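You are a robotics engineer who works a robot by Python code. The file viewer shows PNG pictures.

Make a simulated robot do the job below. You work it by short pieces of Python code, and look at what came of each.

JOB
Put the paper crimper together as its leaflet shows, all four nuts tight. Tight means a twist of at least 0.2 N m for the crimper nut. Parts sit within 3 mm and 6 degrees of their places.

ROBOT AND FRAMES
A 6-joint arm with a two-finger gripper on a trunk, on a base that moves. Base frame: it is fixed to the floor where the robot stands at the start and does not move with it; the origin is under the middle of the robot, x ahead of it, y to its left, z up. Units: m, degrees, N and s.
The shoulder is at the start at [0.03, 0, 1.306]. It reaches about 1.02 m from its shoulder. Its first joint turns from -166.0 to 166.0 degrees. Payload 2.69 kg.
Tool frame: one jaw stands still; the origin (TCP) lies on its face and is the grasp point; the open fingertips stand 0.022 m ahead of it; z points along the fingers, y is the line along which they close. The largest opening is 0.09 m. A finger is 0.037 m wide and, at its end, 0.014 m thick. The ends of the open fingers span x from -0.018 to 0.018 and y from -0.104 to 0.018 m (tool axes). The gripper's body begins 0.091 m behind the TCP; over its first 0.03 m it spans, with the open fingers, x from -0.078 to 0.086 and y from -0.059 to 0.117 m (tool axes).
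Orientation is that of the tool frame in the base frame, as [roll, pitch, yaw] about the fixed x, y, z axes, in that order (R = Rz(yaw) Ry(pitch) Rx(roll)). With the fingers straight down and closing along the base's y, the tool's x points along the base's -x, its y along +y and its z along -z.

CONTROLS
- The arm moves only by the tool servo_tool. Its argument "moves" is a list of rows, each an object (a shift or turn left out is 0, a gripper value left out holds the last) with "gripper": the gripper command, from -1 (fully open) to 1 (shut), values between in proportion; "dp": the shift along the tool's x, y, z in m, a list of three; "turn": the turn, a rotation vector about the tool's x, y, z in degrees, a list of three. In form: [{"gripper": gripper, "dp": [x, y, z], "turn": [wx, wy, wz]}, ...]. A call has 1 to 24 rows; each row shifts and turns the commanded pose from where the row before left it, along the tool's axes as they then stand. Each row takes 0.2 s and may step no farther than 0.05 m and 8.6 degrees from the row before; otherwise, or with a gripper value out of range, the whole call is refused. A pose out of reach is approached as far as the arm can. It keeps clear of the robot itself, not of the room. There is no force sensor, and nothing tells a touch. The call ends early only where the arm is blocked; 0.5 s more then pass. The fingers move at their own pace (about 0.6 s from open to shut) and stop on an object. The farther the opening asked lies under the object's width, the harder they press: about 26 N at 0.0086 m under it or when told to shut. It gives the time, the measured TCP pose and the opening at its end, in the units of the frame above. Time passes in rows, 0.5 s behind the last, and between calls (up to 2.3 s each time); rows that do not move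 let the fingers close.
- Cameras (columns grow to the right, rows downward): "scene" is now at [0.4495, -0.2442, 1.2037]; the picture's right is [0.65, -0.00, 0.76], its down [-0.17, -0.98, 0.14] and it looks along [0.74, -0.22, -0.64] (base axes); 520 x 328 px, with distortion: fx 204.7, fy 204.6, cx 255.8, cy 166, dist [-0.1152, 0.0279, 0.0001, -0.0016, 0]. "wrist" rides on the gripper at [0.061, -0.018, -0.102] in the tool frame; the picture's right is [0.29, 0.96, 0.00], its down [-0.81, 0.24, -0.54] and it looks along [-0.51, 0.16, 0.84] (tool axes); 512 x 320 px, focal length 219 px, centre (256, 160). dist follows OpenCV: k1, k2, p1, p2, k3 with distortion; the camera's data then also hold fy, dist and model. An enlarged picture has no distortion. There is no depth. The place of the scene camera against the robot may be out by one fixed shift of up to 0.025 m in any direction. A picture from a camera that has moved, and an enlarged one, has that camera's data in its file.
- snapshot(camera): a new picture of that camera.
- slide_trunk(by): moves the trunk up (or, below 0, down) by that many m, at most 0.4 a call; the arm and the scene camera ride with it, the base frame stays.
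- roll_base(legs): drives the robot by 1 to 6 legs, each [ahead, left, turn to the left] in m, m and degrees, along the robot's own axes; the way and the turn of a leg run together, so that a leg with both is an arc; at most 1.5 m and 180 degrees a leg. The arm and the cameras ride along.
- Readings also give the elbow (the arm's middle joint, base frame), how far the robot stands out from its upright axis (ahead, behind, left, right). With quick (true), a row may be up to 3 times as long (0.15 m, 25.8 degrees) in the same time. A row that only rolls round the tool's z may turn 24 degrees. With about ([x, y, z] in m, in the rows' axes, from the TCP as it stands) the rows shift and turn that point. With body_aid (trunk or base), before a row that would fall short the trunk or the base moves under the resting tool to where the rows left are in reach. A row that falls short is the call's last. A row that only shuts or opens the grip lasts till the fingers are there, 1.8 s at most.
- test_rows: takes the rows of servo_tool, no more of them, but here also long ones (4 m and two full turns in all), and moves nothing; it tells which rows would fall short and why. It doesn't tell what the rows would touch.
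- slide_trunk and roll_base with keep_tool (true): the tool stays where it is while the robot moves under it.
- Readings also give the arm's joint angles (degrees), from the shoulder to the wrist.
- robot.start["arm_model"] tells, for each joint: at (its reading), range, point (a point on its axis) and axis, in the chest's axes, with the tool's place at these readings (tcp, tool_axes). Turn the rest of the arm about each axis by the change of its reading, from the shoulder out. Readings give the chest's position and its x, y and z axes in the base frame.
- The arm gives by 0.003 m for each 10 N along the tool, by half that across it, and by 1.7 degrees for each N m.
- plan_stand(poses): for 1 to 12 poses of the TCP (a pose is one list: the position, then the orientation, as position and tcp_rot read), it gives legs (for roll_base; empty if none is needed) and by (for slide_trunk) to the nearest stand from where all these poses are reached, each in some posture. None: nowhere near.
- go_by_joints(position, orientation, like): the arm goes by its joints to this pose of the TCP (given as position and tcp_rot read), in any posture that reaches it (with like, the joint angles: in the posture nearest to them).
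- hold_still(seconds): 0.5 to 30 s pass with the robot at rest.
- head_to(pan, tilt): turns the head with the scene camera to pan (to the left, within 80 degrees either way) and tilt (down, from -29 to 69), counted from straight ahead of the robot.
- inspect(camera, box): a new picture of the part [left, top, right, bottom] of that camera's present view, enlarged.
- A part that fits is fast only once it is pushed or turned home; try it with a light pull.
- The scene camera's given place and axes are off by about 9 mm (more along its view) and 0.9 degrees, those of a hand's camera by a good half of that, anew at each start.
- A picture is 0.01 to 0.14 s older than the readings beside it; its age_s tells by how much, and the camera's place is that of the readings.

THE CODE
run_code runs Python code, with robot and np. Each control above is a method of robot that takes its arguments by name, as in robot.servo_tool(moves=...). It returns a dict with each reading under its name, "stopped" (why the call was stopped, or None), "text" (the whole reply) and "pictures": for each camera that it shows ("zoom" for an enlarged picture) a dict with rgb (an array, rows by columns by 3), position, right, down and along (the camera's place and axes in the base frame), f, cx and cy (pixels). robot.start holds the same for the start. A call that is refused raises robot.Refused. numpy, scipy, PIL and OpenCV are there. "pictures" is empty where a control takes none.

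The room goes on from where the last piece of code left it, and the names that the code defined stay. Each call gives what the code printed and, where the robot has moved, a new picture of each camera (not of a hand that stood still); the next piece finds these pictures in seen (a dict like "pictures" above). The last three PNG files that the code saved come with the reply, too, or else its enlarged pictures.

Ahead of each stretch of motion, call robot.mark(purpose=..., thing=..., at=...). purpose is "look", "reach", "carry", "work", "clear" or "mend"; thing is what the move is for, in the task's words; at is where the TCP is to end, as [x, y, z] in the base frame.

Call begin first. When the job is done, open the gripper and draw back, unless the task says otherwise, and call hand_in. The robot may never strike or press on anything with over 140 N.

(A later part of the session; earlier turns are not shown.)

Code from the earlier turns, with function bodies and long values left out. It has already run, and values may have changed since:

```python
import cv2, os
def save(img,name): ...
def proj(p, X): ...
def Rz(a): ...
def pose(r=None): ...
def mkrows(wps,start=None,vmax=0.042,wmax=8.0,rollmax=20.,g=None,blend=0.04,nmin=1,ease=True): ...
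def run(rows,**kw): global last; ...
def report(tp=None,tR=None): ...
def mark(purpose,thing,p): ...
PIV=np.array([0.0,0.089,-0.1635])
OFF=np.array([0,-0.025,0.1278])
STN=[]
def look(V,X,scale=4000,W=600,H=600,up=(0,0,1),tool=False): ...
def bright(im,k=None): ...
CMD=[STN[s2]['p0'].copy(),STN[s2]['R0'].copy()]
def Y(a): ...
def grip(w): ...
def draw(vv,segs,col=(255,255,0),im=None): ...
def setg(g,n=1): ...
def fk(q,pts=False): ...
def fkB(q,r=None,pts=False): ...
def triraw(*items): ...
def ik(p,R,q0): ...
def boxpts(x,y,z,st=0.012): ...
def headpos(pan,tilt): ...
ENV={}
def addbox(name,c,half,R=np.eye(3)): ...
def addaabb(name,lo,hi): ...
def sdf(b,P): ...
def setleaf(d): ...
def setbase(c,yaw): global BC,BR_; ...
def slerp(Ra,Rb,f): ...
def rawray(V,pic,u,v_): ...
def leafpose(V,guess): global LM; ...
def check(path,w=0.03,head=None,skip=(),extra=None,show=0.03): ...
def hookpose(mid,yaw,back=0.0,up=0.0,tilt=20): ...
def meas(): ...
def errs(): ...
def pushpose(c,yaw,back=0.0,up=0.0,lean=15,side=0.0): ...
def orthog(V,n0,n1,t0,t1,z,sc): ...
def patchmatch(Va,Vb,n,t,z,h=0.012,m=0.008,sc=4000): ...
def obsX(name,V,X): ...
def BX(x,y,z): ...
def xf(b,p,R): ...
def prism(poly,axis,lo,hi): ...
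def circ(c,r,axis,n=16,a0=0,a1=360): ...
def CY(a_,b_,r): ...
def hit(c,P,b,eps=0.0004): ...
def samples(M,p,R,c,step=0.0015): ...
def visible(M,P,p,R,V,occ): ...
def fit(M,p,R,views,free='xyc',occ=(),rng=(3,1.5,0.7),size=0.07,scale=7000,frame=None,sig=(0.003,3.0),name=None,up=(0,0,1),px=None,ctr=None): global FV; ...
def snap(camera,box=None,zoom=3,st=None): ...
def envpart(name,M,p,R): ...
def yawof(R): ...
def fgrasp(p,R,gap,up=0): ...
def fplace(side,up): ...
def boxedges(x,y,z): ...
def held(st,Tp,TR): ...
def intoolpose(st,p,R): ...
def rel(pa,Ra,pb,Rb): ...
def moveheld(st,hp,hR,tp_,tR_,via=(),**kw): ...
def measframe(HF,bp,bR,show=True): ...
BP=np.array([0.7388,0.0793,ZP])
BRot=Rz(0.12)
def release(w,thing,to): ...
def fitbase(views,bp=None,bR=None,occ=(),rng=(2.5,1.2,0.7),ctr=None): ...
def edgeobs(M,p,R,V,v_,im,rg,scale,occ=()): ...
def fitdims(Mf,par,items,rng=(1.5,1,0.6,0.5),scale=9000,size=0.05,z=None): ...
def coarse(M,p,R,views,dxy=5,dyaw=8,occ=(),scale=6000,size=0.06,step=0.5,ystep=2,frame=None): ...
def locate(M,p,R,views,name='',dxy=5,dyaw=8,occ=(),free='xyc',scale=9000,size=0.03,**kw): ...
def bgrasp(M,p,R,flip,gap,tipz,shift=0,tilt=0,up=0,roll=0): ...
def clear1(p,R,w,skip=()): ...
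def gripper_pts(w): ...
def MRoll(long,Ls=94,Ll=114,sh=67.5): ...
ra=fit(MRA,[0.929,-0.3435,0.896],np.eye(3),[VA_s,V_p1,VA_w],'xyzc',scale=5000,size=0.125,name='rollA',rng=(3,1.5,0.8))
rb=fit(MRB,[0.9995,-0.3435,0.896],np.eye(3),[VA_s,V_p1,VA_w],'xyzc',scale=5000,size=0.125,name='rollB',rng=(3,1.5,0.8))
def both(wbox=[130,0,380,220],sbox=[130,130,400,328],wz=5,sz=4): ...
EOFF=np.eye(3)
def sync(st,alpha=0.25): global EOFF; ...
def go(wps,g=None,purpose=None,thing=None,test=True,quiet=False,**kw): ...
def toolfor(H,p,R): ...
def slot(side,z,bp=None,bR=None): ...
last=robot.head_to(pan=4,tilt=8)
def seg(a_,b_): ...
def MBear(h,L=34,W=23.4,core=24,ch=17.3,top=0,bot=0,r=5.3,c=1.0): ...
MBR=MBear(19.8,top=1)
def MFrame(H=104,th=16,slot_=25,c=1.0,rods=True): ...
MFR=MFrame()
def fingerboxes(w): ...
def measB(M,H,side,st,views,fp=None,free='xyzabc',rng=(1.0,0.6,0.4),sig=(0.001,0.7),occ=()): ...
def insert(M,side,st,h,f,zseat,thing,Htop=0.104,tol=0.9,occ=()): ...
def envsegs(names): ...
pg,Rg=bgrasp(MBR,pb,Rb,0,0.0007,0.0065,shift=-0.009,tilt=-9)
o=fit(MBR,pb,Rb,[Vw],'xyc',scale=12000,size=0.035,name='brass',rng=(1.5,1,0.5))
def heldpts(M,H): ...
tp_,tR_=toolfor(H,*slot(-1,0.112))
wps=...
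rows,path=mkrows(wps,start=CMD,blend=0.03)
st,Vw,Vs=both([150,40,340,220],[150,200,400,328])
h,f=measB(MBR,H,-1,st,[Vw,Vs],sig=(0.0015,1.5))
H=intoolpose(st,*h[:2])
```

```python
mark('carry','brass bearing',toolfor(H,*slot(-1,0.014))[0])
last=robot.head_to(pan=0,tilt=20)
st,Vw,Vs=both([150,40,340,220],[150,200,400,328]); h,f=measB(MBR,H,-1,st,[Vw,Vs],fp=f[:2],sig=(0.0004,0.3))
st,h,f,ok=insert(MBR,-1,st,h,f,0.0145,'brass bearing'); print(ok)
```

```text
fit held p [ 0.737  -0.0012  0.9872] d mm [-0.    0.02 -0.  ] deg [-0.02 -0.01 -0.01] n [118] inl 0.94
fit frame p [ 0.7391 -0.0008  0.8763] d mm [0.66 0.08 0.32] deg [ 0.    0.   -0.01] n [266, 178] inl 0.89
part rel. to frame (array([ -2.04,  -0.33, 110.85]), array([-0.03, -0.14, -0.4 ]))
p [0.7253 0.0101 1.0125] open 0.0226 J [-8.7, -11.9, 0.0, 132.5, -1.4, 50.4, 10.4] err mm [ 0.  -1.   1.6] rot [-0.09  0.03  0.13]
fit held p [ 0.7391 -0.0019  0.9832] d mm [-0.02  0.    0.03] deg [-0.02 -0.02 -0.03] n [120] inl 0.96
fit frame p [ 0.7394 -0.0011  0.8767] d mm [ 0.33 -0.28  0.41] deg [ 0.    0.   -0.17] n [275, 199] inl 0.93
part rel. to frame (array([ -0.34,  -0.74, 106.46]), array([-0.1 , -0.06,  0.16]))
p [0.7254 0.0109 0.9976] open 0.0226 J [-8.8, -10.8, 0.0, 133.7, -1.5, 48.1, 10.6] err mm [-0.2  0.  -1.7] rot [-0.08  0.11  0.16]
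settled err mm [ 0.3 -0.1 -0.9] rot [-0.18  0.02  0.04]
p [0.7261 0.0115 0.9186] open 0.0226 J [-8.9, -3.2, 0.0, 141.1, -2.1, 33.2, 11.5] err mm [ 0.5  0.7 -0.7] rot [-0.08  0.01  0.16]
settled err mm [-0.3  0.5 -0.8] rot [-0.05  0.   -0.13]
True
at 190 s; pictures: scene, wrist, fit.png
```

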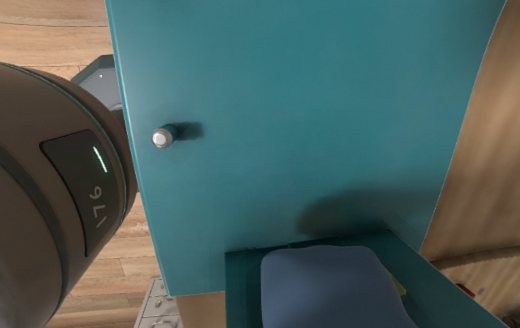

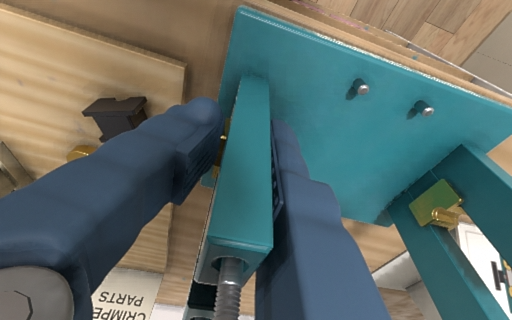

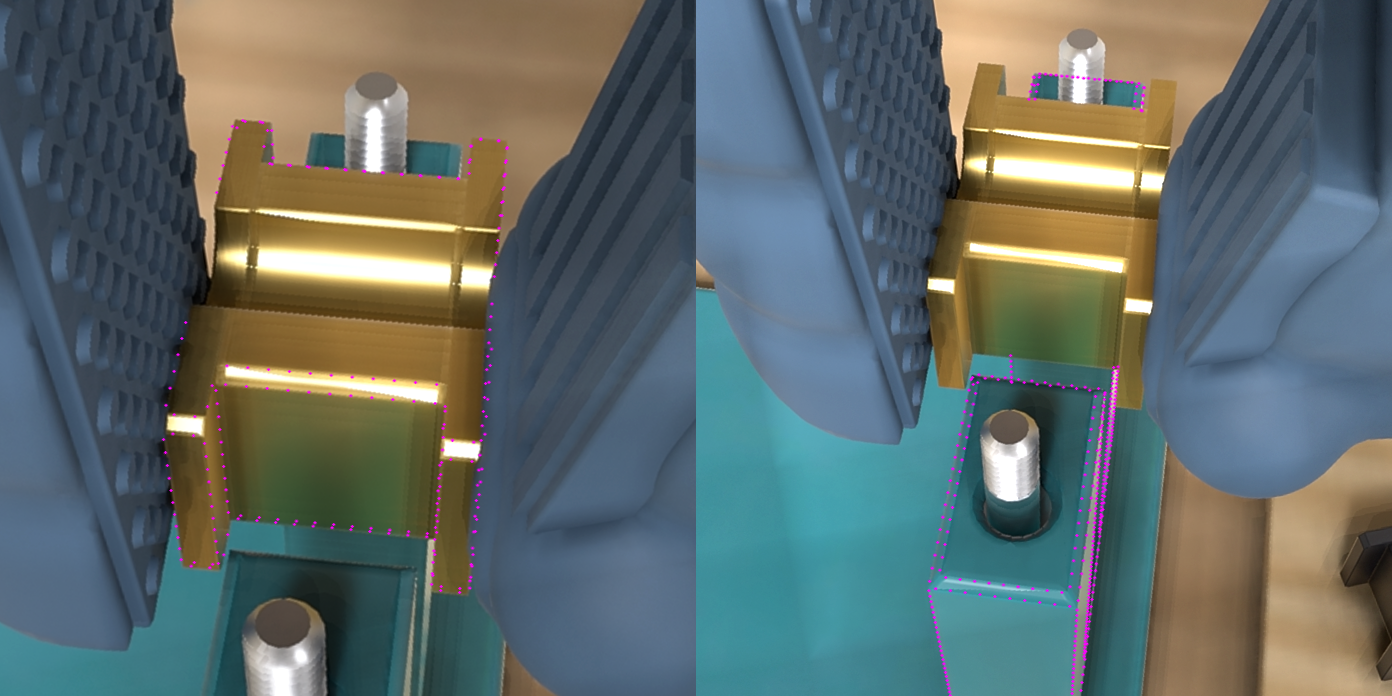

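```python
envpart('bR',MBR,*slot(-1,0.014))
print(ra[0],yawof(ra[1]),rb[0],yawof(rb[1])); print(ENV['rollA:0'],ENV['rollA:1'])
Rr=Y(-90.4); gA=np.array([0.928+0.0207+0.002,-0.346,0.894+0.005]); preA=gA+[0.001,0,0.05]
wps0=[(CMD[0]+[0,0.0035,0.004],CMD[1]),(np.array([0.728,0.015,1.035]),CMD[1])]
wps=wps0+[(np.array([0.80,-0.12,1.045]),slerp(CMD[1],Rr,0.45)),(preA+[-0.01,0.02,0.06],Rr),(preA,Rr)]
rows,path=mkrows(wps,start=CMD,blend=0.015); check(path[:5],0.034,show=0.02); check(path[4:],0.054,show=0.03)
check([(preA+(gA-preA)*u,Rr) for u in np.linspace(0,1,8)],0.054,show=0.02)
```

```text
[ 0.9286 -0.3448  0.8942] 0.1999439898803735 [ 0.9992 -0.3453  0.894 ] 0.6861348144711769
(array([ 0.9282, -0.345 ,  0.894 ]), array([0.02, 0.05, 0.02]), array([[1., 0., 0.],
       [0., 1., 0.],
       [0., 0., 1.]])) (array([ 0.9282, -0.3545,  0.894 ]), array([0.005 , 0.1045, 0.005 ]), array([[1., 0., 0.],
       [0., 1., 0.],
       [0., 0., 1.]]))
J range [ -9. -12. 126.  -2.  37.  10.] [ -1.  -5. 139.  -1.  56.  16.]
[(('fix', 'fR:0'), 7, 0), (('fix', 'fR:1'), 10, 1), (('fix', 'bR:3'), 10, 0), (('fix', 'bR:2'), 11, 0), (('mov', 'fR:0'), 11, 1), (('fix', 'bR:5'), 12, 0), (('fix', 'rod0'), 12, 0), (('fix', 'bR:4'), 12, 0), (('mov', 'bR:1'), 14, 0), (('mov', 'fR:1'), 14, 1), (('mov', 'bR:0'), 15, 0), (('mov', 'bR:5'), 16, 0), (('mov', 'rod0'), 16, 1), (('mov', 'bR:4'), 16, 0)]
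J range [-1. -9. 76. -1. 56. 16.] [ 30.  37. 126.   0.  72.  63.]
[(('fix', 'rollA:0'), 13, 12), (('mov', 'rollA:0'), 19, 12), (('fix', 'rollB:0'), 23, 12)]
J range [30. 37. 76.  0. 61. 62.] [30. 40. 79.  0. 67. 62.]
[(('mov', 'nutC:0'), 0, 7), (('fix', 'rollA:0'), 2, 7), (('mov', 'rollA:0'), 7, 7), (('mov', 'board'), 7, 7), (('fix', 'board'), 9, 7), (('fix', 'rollB:0'), 14, 3), (('mov', 'bench'), 17, 7), (('fix', 'rollA:1'), 17, 7), (('fix', 'bench'), 18, 7)]
at 190 s; pictures: none, as the robot has not moved
```

```python
gA=np.array([0.9283+0.0207+0.002,-0.346,0.894+0.008]); preA=gA+[0.0,0,0.045]
check([(preA+(gA-preA)*u,Rr) for u in np.linspace(0,1,8)],0.049,show=0.012)
release(0.034,'brass bearing',wps0[-1][0])
wps=wps0+[(np.array([0.80,-0.12,1.045]),slerp(CMD[1],Rr,0.45)),(preA+[-0.01,0.02,0.06],Rr),(preA,Rr)]
def go2(wps,split,g2,purpose2,thing2,at=None,g=None,**kw):
    """one flowing path; from the row where z first exceeds 'split' (or row index), the mark and gripper change"""
    global last
    rows,path=mkrows([(p,R@EOFF) for p,R in wps],start=(CMD[0],CMD[1]@EOFF),g=g,**kw)
    k=split if isinstance(split,int) else next(i for i,(p,R) in enumerate(path) if p[2]>split)+1
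    if g2 is not None:
        for r_ in rows[k:]: r_['gripper']=float(g2)
    tx=robot.test_rows(moves=rows[:24])['text']
    if 'every row is in reach' not in tx: print(tx); raise RuntimeError('not in reach')
    r=run(rows[:k])
    if not r['stopped']:
        mark(purpose2,thing2,wps[-1][0] if at is None else at); r=run(rows[k:])
    if r['stopped']: CMD[0],CMD[1]=pose(); raise RuntimeError('stopped: '+str(r['stopped']))
    CMD[0],CMD[1]=np.array(wps[-1][0],float),wps[-1][1].copy(); report(*CMD); return r
go(wps0,blend=0.003)
mark('reach','lower roller',gA)
go(wps[2:],g=grip(0.049),blend=0.06)
st,Vw,Vs=both([60,0,420,320],[100,100,420,328],wz=4)
c=np.array([0.9283,-0.345,0.894])
a=look(Vw,c,5000,900,1000,up=(0,1,0)); b=look(Vs,c,4000,1000,1000)
save(np.hstack([bright(a['rgb']),bright(b['rgb'])]),'a.png')
```

```text
J range [30. 37. 76.  0. 61. 62.] [30. 40. 79.  0. 67. 62.]
[(('fix', 'rollA:0'), 3, 2), (('mov', 'rollA:0'), 3, 7), (('mov', 'nutC:0'), 4, 7), (('mov', 'board'), 10, 7), (('fix', 'board'), 12, 7)]
p [0.726  0.0117 0.9185] open 0.0344 J [-8.9, -3.2, 0.0, 141.1, -2.1, 33.2, 11.5] err mm [ 0.5  0.9 -0.8] rot [-0.08  0.11  0.16]
p [0.7282 0.0147 1.0347] open 0.0344 J [-9.4, -12.7, 0.0, 129.4, -1.5, 54.4, 11.1] err mm [ 0.2 -0.3 -0.3] rot [-0.08  0.11  0.16]
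p [ 0.9534 -0.3447  0.9462] open 0.0485 J [30.0, 36.3, 0.0, 77.5, 0.1, 66.1, 61.8] err mm [ 2.4  1.3 -0.8] rot [0.2 0.1 0.3]
at 196 s; pictures: scene, wrist, a.png
```

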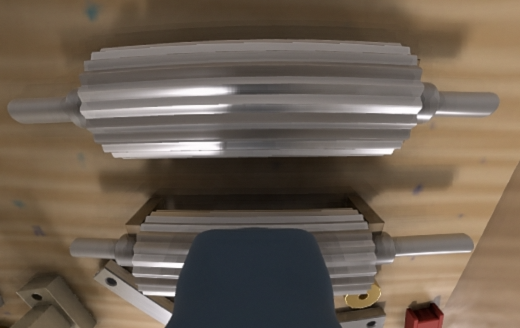

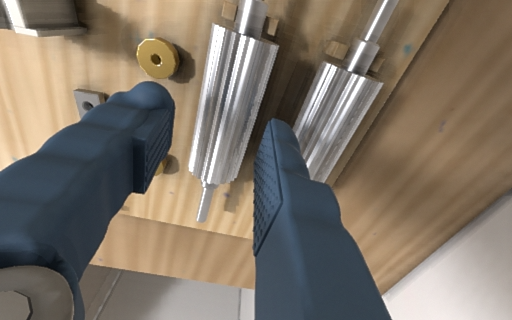

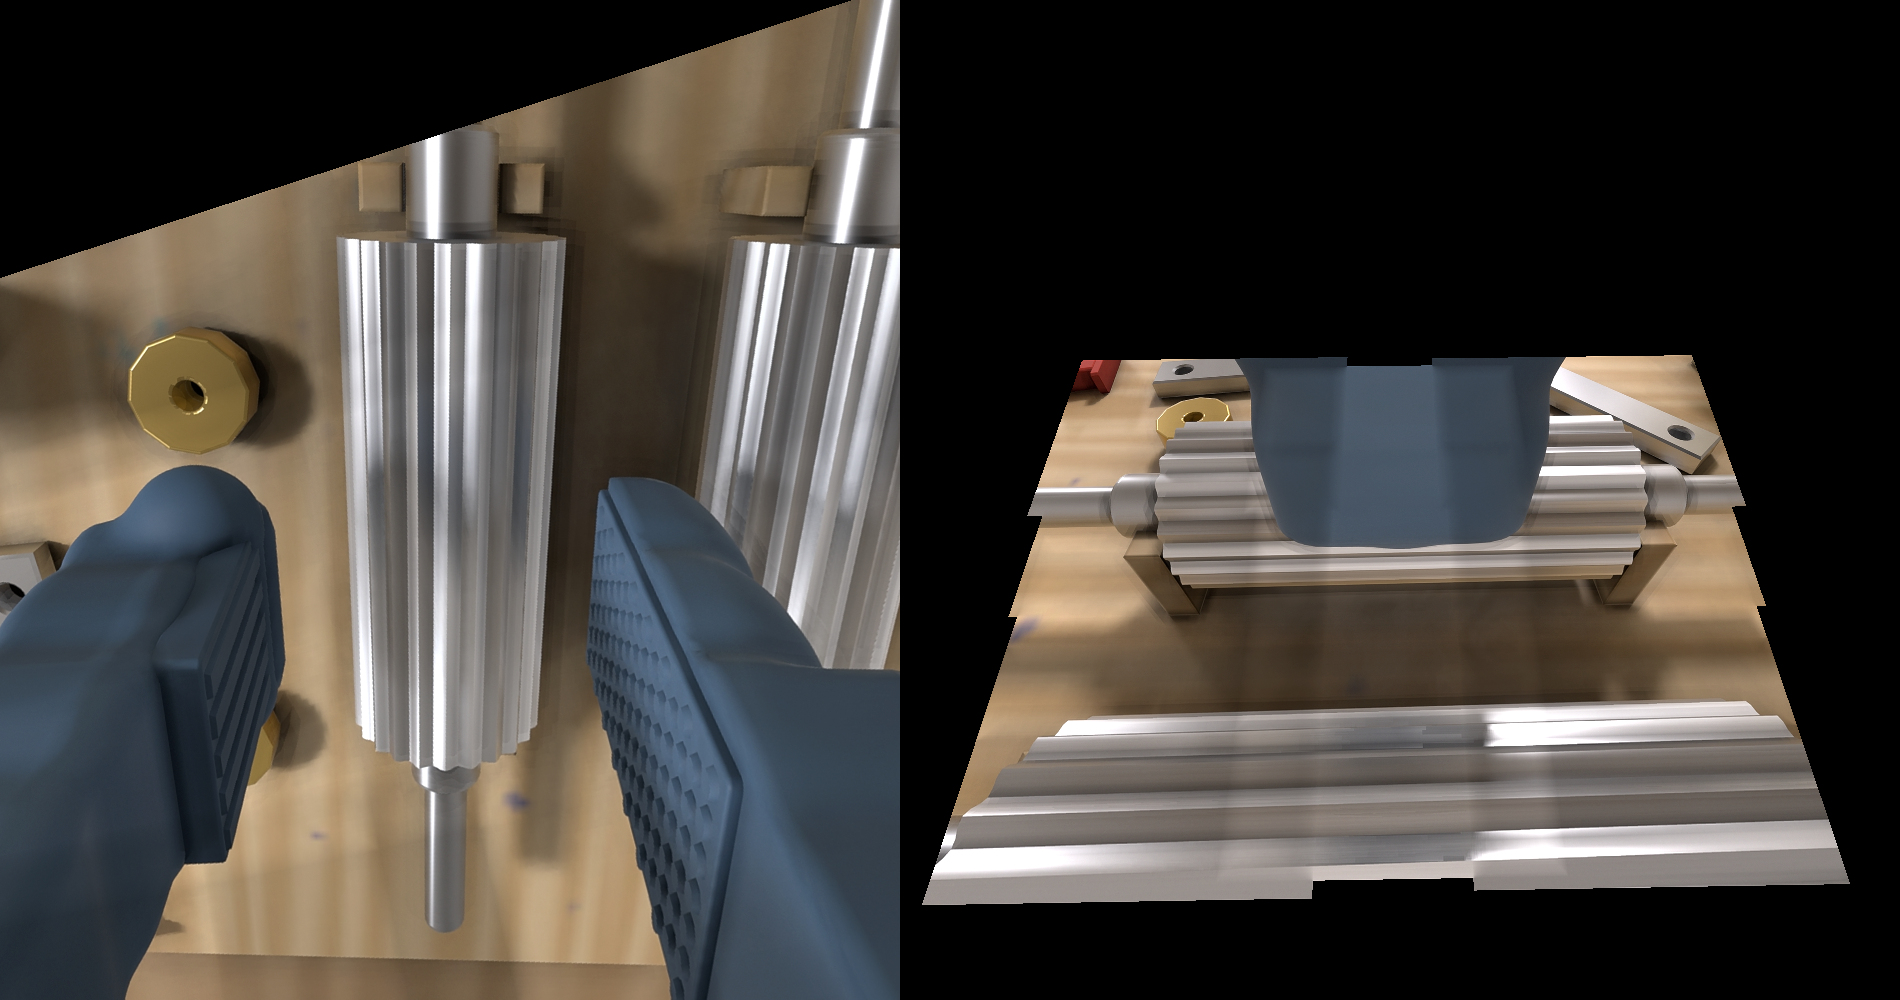

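```python
Vw=snap('wrist',[60,0,440,260],zoom=5,st=st); Vs=snap('scene',[0,20,520,328],zoom=4,st=st); VrA=(Vw,Vs)
def MRoll2(long,Ls=95,Ll=114,sh=67.5,rs=5,rh=7.5,hb=50,rb_=19.8):
    e=Ll if long else Ls
    cyl=[CY((0,sh+1,0),(0,Ls-1.5,0),rs),CY((0,-sh-1,0),(0,-e+1.5,0),rs),CY((0,hb+1,0),(0,sh-1.5,0),rh),CY((0,-hb-1,0),(0,-sh+1.5,0),rh),CY((0,-hb+1,0),(0,hb-1,0),rb_)]
    E=circ((0,Ls-0.5,0),rs,1,10,0,180)+circ((0,-e+0.5,0),rs,1,10,0,180)+circ((0,sh-0.5,0),rh,1,10,0,180)+circ((0,-sh+0.5,0),rh,1,10,0,180)+circ((0,hb,0),19,1,16,0,180)+circ((0,-hb,0),19,1,16,0,180)
    return dict(cyl=cyl,edges=E,boxes=[BX((-18,18),(-49,49),(-8,8)),BX((-8,8),(-49,49),(-18,18)),BX((-13.5,13.5),(-49,49),(-13.5,13.5))],ctr=[0,0,0])
def show(M,p,R,V,X,scale,W,Hh,up=(0,0,1),occ=(),col=(255,0,255)):
    v_=look(V,X,scale,W,Hh,up=up); P,D=samples(M,p,R,v_['position'],0.001); ok=visible(M,P,p,R,V,occ); im=bright(v_['rgb']).copy()
    for q in proj(v_,p+P[ok]@R.T)[0]: cv2.circle(im,(int(round(q[0]*16)),int(round(q[1]*16))),12,col,-1,cv2.LINE_AA,4)
    return im
MA=MRoll2(True); MBr=MRoll2(False)
pa_,Ra_=np.array([0.9286,-0.3448,0.8942]),Rz(-0.4); pb_,Rb_=np.array([0.9992,-0.3453,0.894]),Rz(0)
def rollshow(M,p,R,Vw,Vs,Le=0.114):
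    r1=[show(M,p,R,Vs,p+R@[0,y,0],9000,750,420,up=(-1,0,0)) for y in (0.07,-0.085)]
    r2=[show(M,p,R,Vw,p+R@[0,y,0],9000,750,520,up=(-1,0,0)) for y in (0.065,-0.06)]
    return np.vstack([np.hstack(r1[::-1]),np.hstack(r2[::-1])])
save(rollshow(MA,pa_,Ra_,Vw,Vs),'a.png'); save(rollshow(MBr,pb_,Rb_,Vw,Vs),'b.png')
```

```text
at 196 s; pictures: a.png, b.png
```

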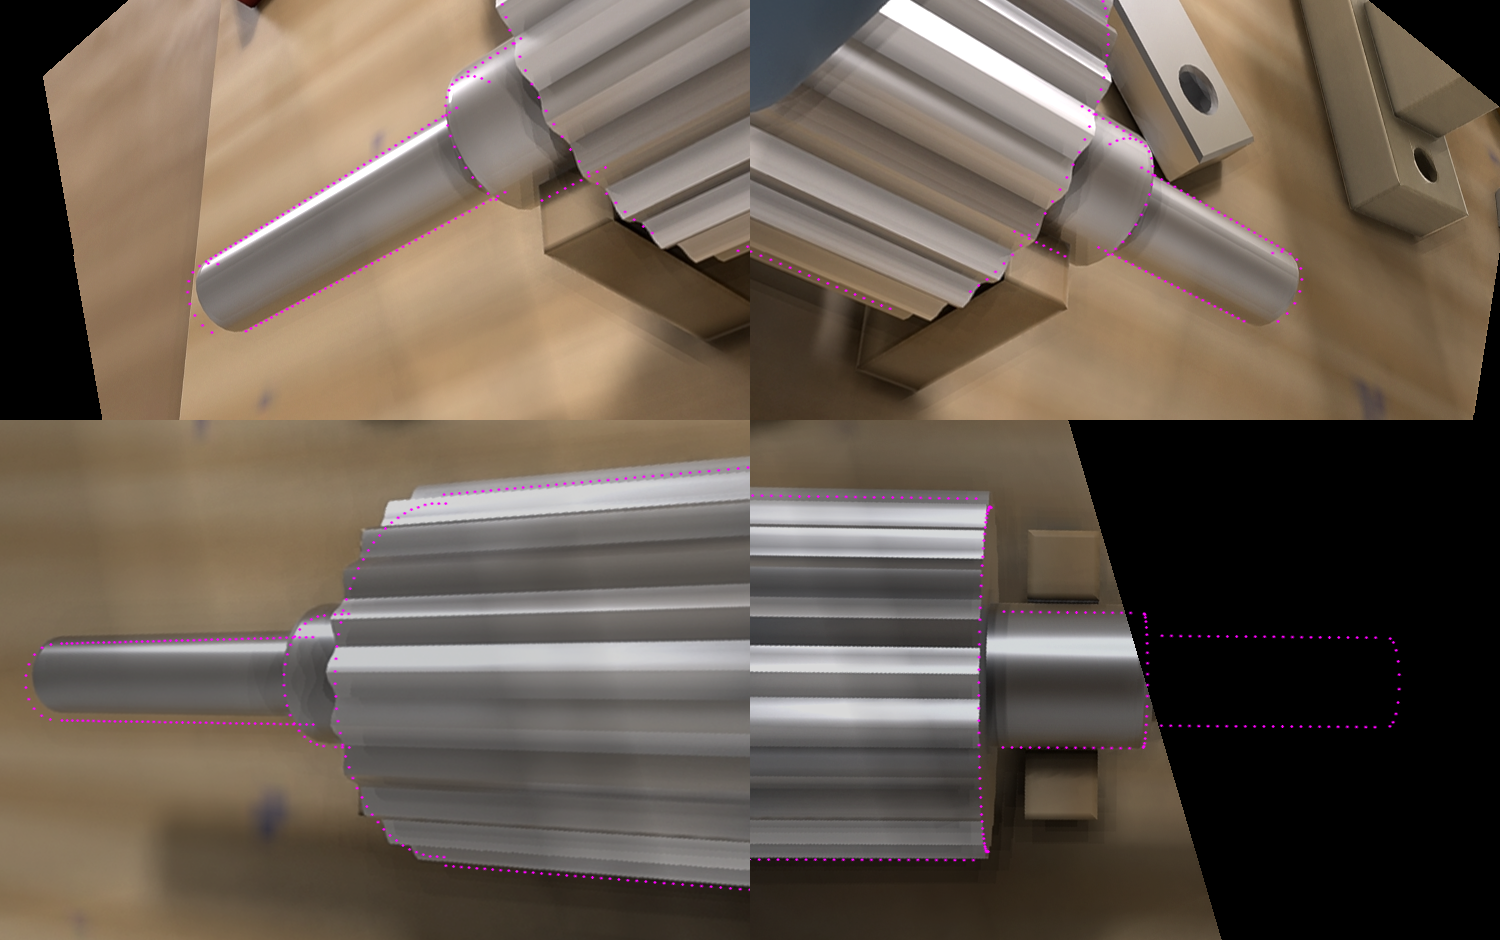

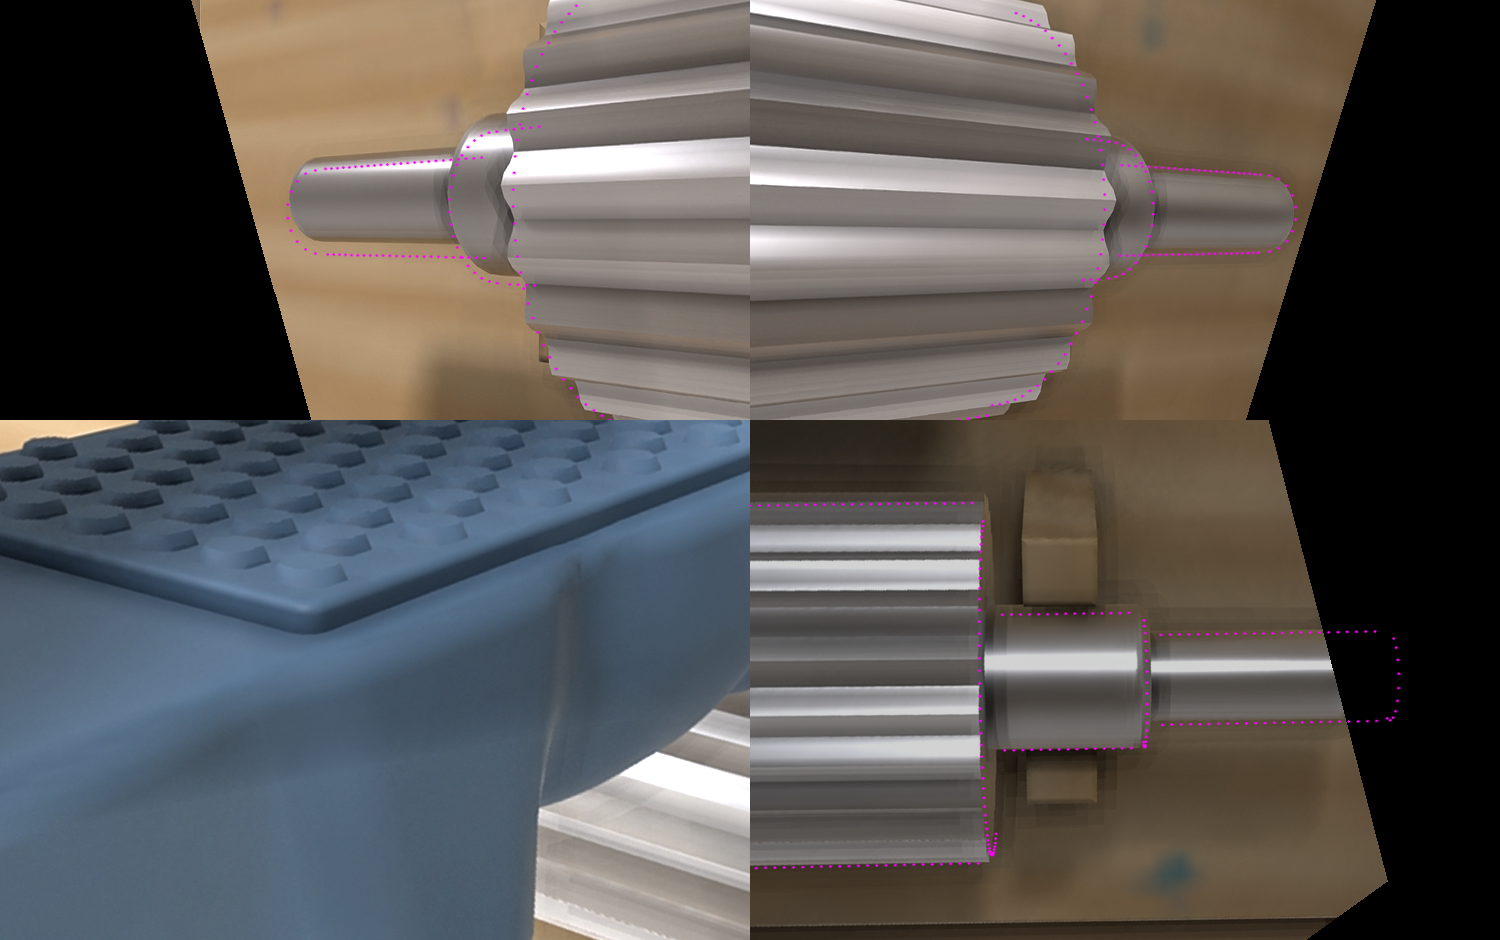

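```python
MA=MRoll2(True,Ll=113.5,rh=8,rb_=20,sh=67.3); MBr=MRoll2(False,rh=8,rb_=20,sh=67.3)
oa=fit(MA,[0.9281,-0.3447,0.8942],Rz(-0.5),[Vw,Vs],'xyzc',rng=(0.6,0.4),size=0.13,scale=6000,name='A',sig=(0.001,0.5)); print(yawof(oa[1]))
ob=fit(MBr,[0.9986,-0.3452,0.8942],Rz(-0.5),[Vw,Vs],'xyzc',rng=(0.6,0.4),size=0.13,scale=6000,name='B',sig=(0.001,0.5)); print(yawof(ob[1]))
save(rollshow(MA,*oa[:2],Vw,Vs),'a.png')
def rgrasp(p,R,gap,up=0.008,dy=0): return p+R@[0.0207+gap,dy,up],R@Y(-90)
gA,Rr=rgrasp(*oa[:2],0.0003,dy=-0.001); mA,_=rgrasp(*oa[:2],0.002,up=0.02,dy=-0.001); print(gA,CMD[0],STN[st]['p0'])
```

```text
fit A p [ 0.928  -0.3448  0.894 ] d mm [-0.13 -0.14 -0.19] deg [ 0.    0.   -0.11] n [141, 109] inl 0.80
-0.6084948452628403
fit B p [ 0.9987 -0.3455  0.8938] d mm [ 0.11 -0.26 -0.4 ] deg [ 0.    0.   -0.07] n [78, 149] inl 0.89
-0.5717257349525522
[ 0.949  -0.3461  0.902 ] [ 0.951 -0.346  0.947] [ 0.9524 -0.346   0.9462]
at 196 s; pictures: a.png
```

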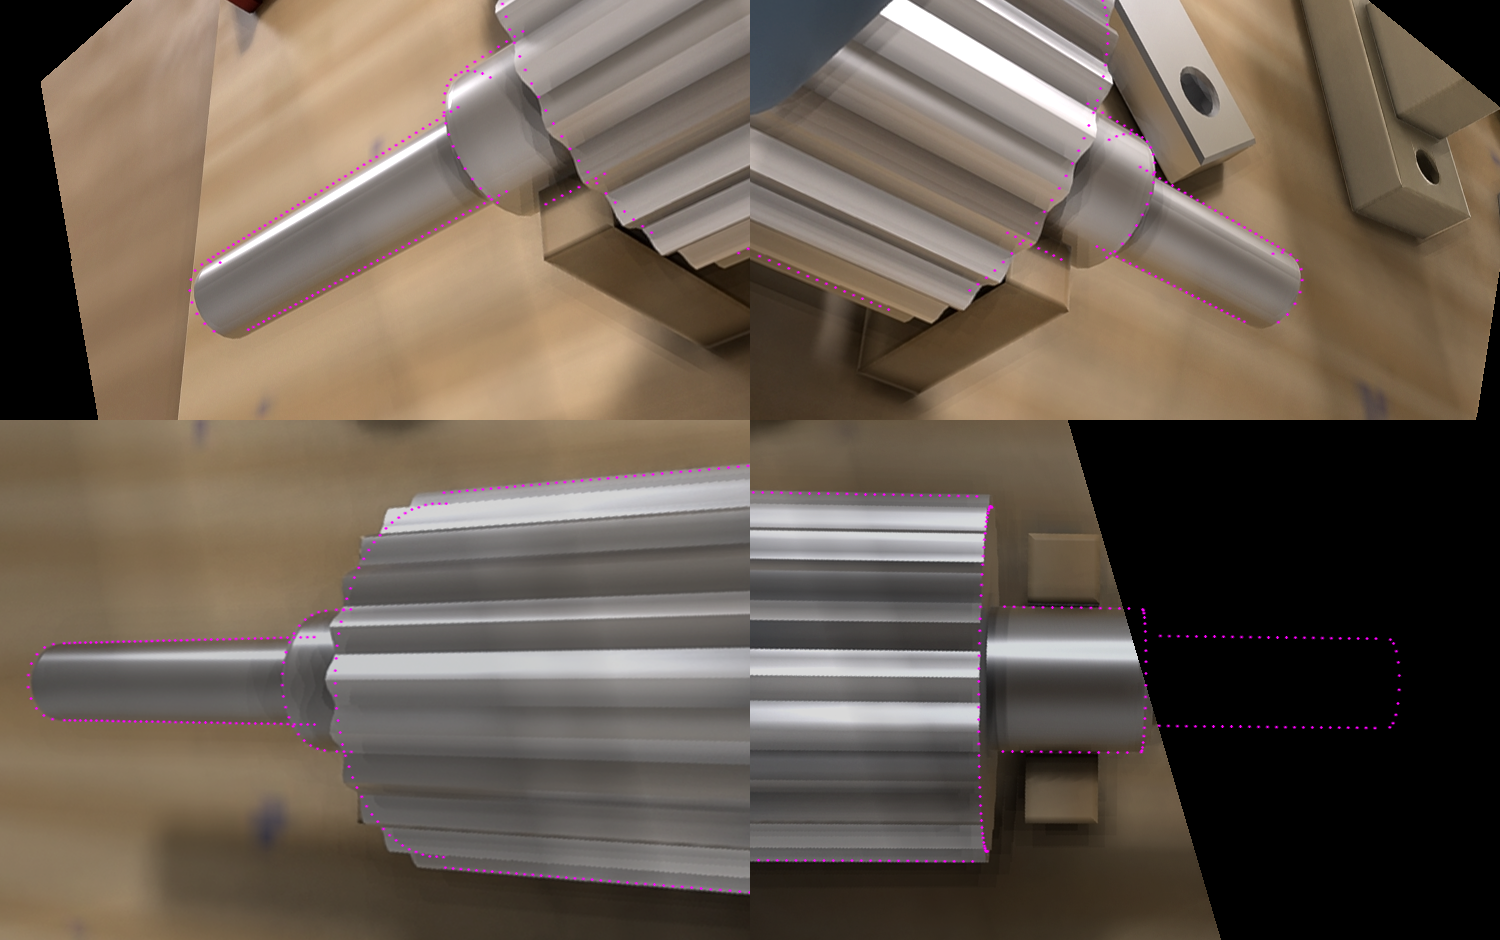

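```python
gA,Rr=rgrasp(*oa[:2],0.0008,dy=-0.001); mA,_=rgrasp(*oa[:2],0.0025,up=0.02,dy=-0.001)
sync(st); mark('reach','lower roller',gA)
go([(mA,Rr),(gA,Rr)],vmax=0.015,blend=0.005); errs()
setg(1); errs()
st,Vw,Vs=both([60,0,440,260],[0,100,520,328],wz=5,sz=4)
o=fit(MA,*oa[:2],[Vw,Vs],'xyzac',rng=(0.8,0.5),size=0.13,scale=6000,name='A',sig=(0.001,0.5)); H=intoolpose(st,*o[:2]); print(H[0])
save(rollshow(MA,*o[:2],Vw,Vs),'a.png')
```

```text
p [ 0.9492 -0.3454  0.9032] open 0.0485 J [30.1, 38.3, 0.0, 81.2, 0.1, 60.5, 61.7] err mm [-0.3  0.7  1.2] rot [0.2  0.1  0.51]
settled err mm [-0.3  0.8  0.6] rot [0.14 0.13 0.31]
p [ 0.9486 -0.3463  0.9024] open 0.0389 J [30.2, 38.2, 0.0, 81.5, 0.3, 60.1, 61.5] err mm [-0.9 -0.2  0.4] rot [ 0.3  -0.3   0.31]
settled err mm [-0.8  0.1 -0.4] rot [ 0.15 -0.05  0.22]
fit A p [ 0.9281 -0.3453  0.8941] d mm [ 0.14 -0.47  0.07] deg [0.06 0.   0.  ] n [136, 29] inl 0.59
[ 0.0004 -0.0206  0.0075]
at 198 s; pictures: scene, wrist, a.png
```

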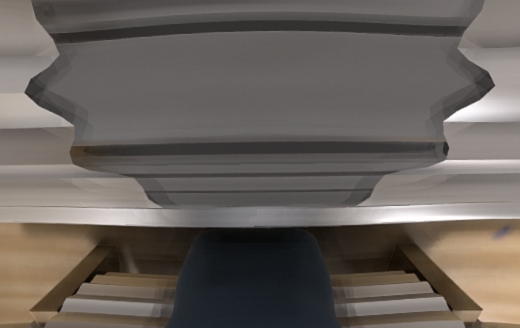

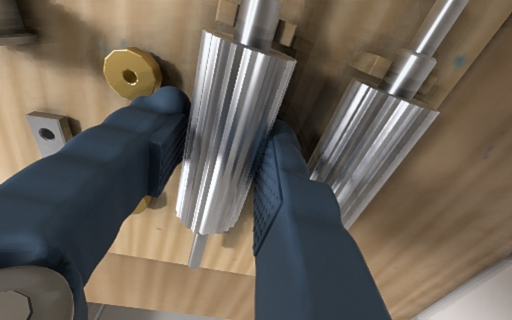

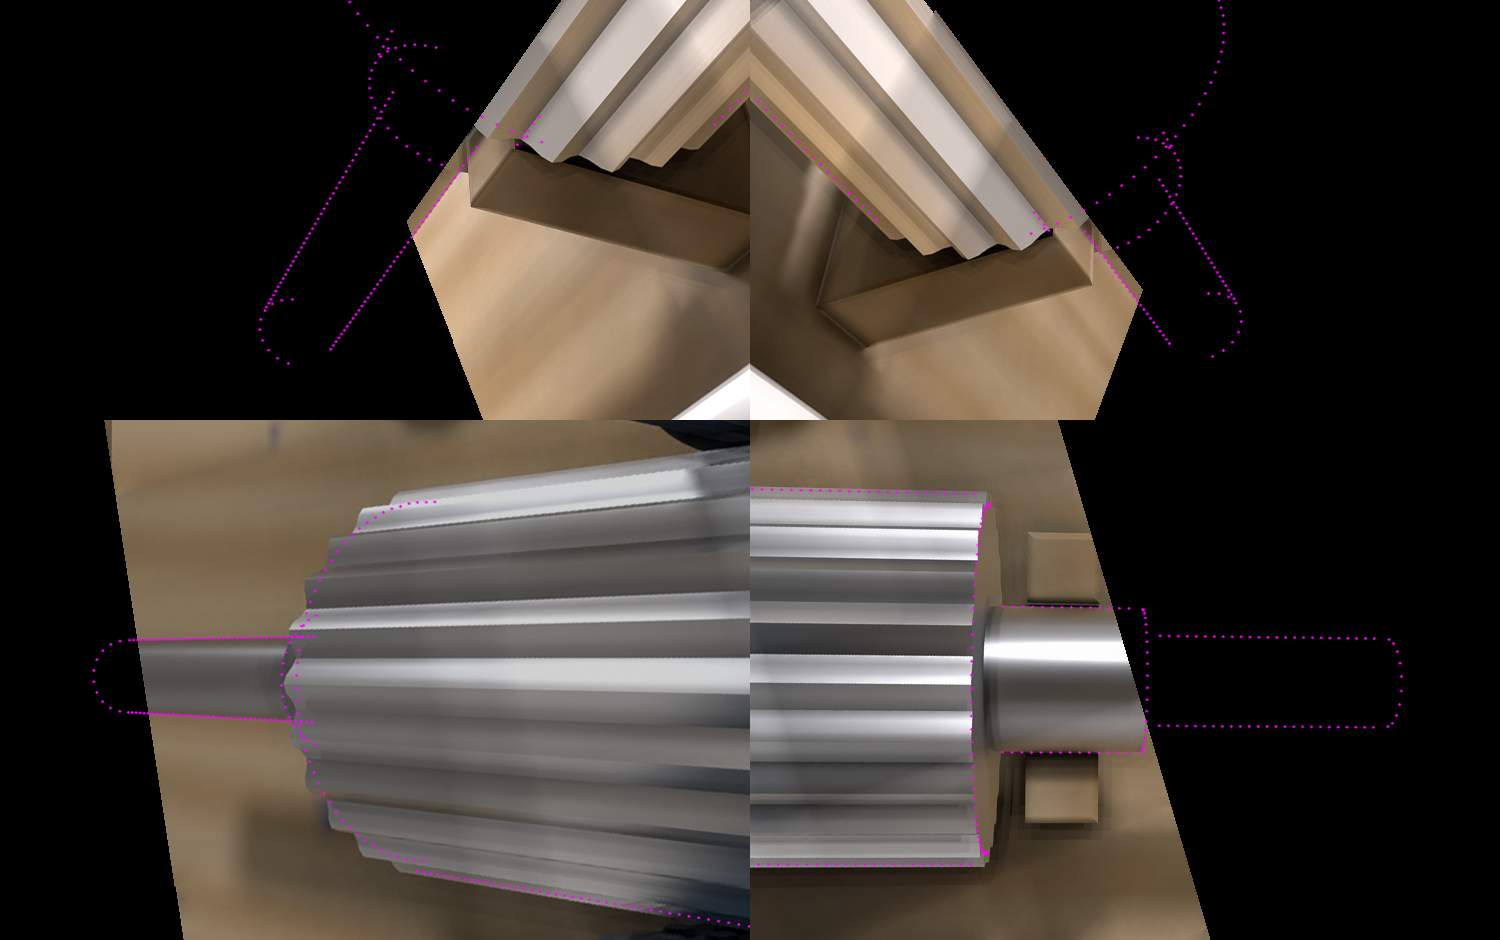

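```python
for k in [k for k in ENV if k.startswith('rollA')]: ENV.pop(k)
tp_,tR_=toolfor(H,BP+[0,0,0.105],BRot); print(tp_)
mark('carry','lower roller',toolfor(H,BP+[0,0,0.035],BRot)[0])
go([(CMD[0]+[0,0,0.05],CMD[1])],vmax=0.015); errs()
st,Vw,Vs=both([60,0,440,300],[0,100,520,328],wz=5,sz=4)
o=fit(MA,*held(st,*H),[Vw,Vs],'xyzac',rng=(1.0,0.6,0.4),size=0.13,scale=6000,name='A',sig=(0.001,0.5)); H=intoolpose(st,*o[:2]); print(H[0])
save(rollshow(MA,*o[:2],Vw,Vs),'a.png')
```

```text
[0.7594 0.079  0.9875]
p [ 0.95   -0.3449  0.9537] open 0.0389 J [30.2, 35.5, 0.0, 78.0, 0.5, 66.1, 61.4] err mm [0.5 1.2 1.7] rot [ 0.3  -0.5   0.41]
settled err mm [1.1 0.4 0.9] rot [ 0.15 -0.29  0.2 ]
fit A p [ 0.9303 -0.345   0.9455] d mm [0.27 0.04 0.19] deg [ 0.12  0.   -0.04] n [127, 26] inl 0.88
[ 0.0005 -0.0203  0.0073]
at 199 s; pictures: scene, wrist, a.png
```

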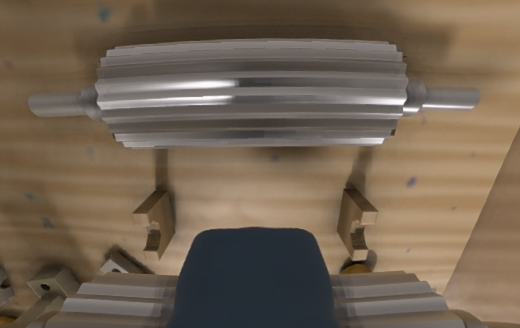

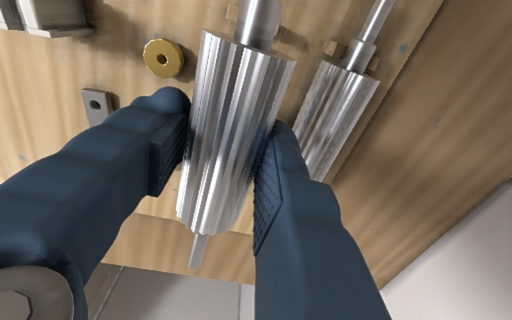

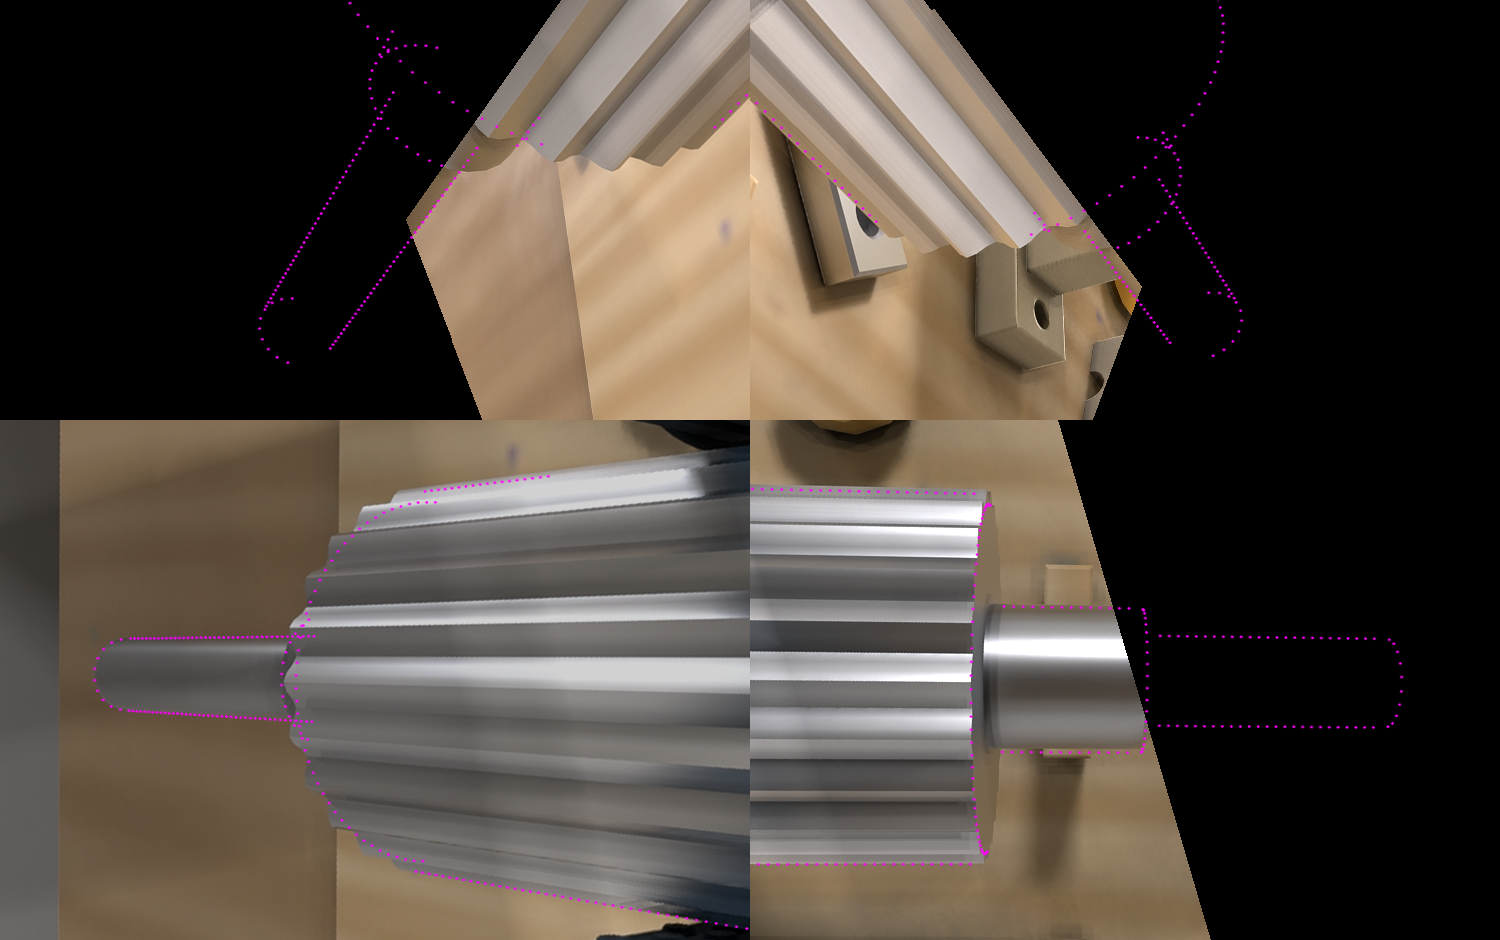

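```python
def rollpts(H,long):
    pts=[]
    for y in np.arange(-0.114 if long else -0.095,0.0951,0.005):
        r_=0.02 if abs(y)<=0.05 else 0.008 if abs(y)<0.0675 else 0.005
        pts+=[[r_*np.cos(a),y,r_*np.sin(a)] for a in np.linspace(0,2*np.pi,12,endpoint=False)]
    return H[0]+np.array(pts)@H[1].T
BC_=np.array([0.7392,0.0792,0.876])
tp_,tR_=toolfor(H,BC_+[0,0,0.058],BRot)
wps=[(np.array([0.93,-0.31,1.03]),CMD[1]),(tp_+[0.01,-0.02,0.115],tR_),(tp_+[0,0,0.075],tR_),(tp_,tR_)]
rows,path=mkrows(wps,start=CMD,blend=0.04,vmax=0.035); check(path,0.039,extra=rollpts(H,True),show=0.025); print(len(rows))
```

```text
J range [-17.  -1.  78.  -0.  48.  62.] [ 30.  34. 126.   0.  72. 108.]
[(('held', 'fL:1'), 7, 17), (('held', 'fR:1'), 7, 17), (('held', 'fL:0'), 8, 17), (('held', 'fR:0'), 8, 17), (('held', 'bL:1'), 17, 18), (('held', 'bR:3'), 18, 18), (('held', 'bL:5'), 18, 18), (('held', 'bR:5'), 18, 18), (('held', 'bL:0'), 18, 18), (('held', 'bR:2'), 19, 18), (('held', 'bL:4'), 19, 18), (('held', 'bR:4'), 19, 18), (('held', 'bL:3'), 20, 18), (('held', 'bR:1'), 20, 18), (('held', 'rod1'), 21, 16), (('held', 'rod3'), 21, 16), (('held', 'bL:2'), 21, 18), (('held', 'bR:0'), 21, 18), (('held', 'rod0'), 21, 17), (('held', 'rod2'), 21, 17)]
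19
at 199 s; pictures: none, as the robot has not moved
```

```python
tp_,tR_=toolfor(H,BC_+[0,0,0.112],BRot)
wps=[(np.array([0.93,-0.31,1.03]),CMD[1]),(tp_+[0.006,-0.012,0.06],tR_),(tp_,tR_)]
rows,path=mkrows(wps,start=CMD,blend=0.04,vmax=0.035); check(path,0.039,extra=rollpts(H,True),show=0.025)
go(wps,blend=0.04,vmax=0.035)
def measR(M,H,st,Vw,Vs,MBx,zb,fitheld=True):
    o=fit(M,*held(st,*H),[Vw,Vs],'xyzac' if fitheld else '',rng=(0.6,0.4),size=0.13,scale=6000,name='roller',sig=(0.0004,0.3))
    occ=[xf(b,*o[:2]) for b in M['boxes']]+[xf(BX((-8,8),(-67,67),(-8,8)),*o[:2]),xf(BX((-5,5),(-114,95),(-5,5)),*o[:2])]
    F=[fit(MFR,*slot(s_,0,BC_),[Vw,Vs],'xyzc',scale=5000,size=0.07,name='frame%d'%s_,occ=occ,rng=(2,1.0,0.5),ctr=[0,0,0.05],sig=(0.002,0.5)) for s_ in (1,-1)]
    Bs=[fit(MBx,f_[0]+[0,0,zb],f_[1],[Vw,Vs],'xyz',scale=11000,size=0.032,name='bear',occ=occ+[xf(b,*f_[:2]) for b in MFR['boxes']],rng=(1.0,0.6,0.4),sig=(0.0006,0.5)) for f_ in F]
    save(np.vstack([F[0][2],F[1][2]]),'a.png'); save(np.vstack([Bs[0][2],Bs[1][2]]),'b.png')
    c=(Bs[0][0]+Bs[1][0])/2+[0,0,MBx['h']]; d=Bs[0][0]-Bs[1][0]; Rc=Rz(np.degrees(np.arctan2(-d[0],d[1])))
    print('bearing distance',np.linalg.norm(d),'centre',c,'roller rel',rel(*o[:2],c,Rc)); return o,F,Bs,c,Rc
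st,Vw,Vs=both([60,0,440,300],[0,100,520,328],wz=5,sz=4)
o,F,Bs,c,Rc=measR(MA,H,st,Vw,Vs,MBR,0.0143)
```

```text
J range [-17.  -1.  78.  -0.  57.  62.] [ 30.  35. 122.   0.  72. 108.]
[(('held', 'fL:1'), 9, 17), (('held', 'fL:0'), 10, 17), (('held', 'fR:1'), 10, 17), (('held', 'fR:0'), 11, 17), (('held', 'rod1'), 20, 16), (('held', 'rod3'), 21, 17), (('held', 'rod0'), 21, 17), (('held', 'rod2'), 21, 17)]
p [0.7574 0.0792 0.9955] open 0.0389 J [-17.2, 0.9, 0.0, 121.9, 0.0, 57.2, 108.1] err mm [-2.1  0.3  0.2] rot [0.02 0.05 0.32]
fit roller p [0.7374 0.079  0.9876] d mm [ 0.02 -0.05 -0.08] deg [-0.13  0.   -0.09] n [139, 30] inl 0.95
fit frame1 p [0.7383 0.1592 0.8763] d mm [-0.7   0.01  0.31] deg [0.   0.   1.11] n [69, 212] inl 0.95
fit frame-1 p [ 0.7386 -0.0007  0.8765] d mm [-0.81  0.13  0.55] deg [0.   0.   0.14] n [46, 267] inl 0.85
fit bear p [0.7381 0.1597 0.8901] d mm [-0.26  0.48 -0.46] deg [0. 0. 0.] n [5, 75] inl 1.00
fit bear p [ 0.7381 -0.0003  0.8904] d mm [-0.44  0.36 -0.4 ] deg [0. 0. 0.] n [78] inl 0.98
bearing distance 0.15999663888580173 centre [0.7381 0.0797 0.9101] roller rel (array([-0.66, -0.66, 77.54]), array([-0.11,  0.2 ,  0.21]))
at 204 s; pictures: scene, wrist, a.png, b.png
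```

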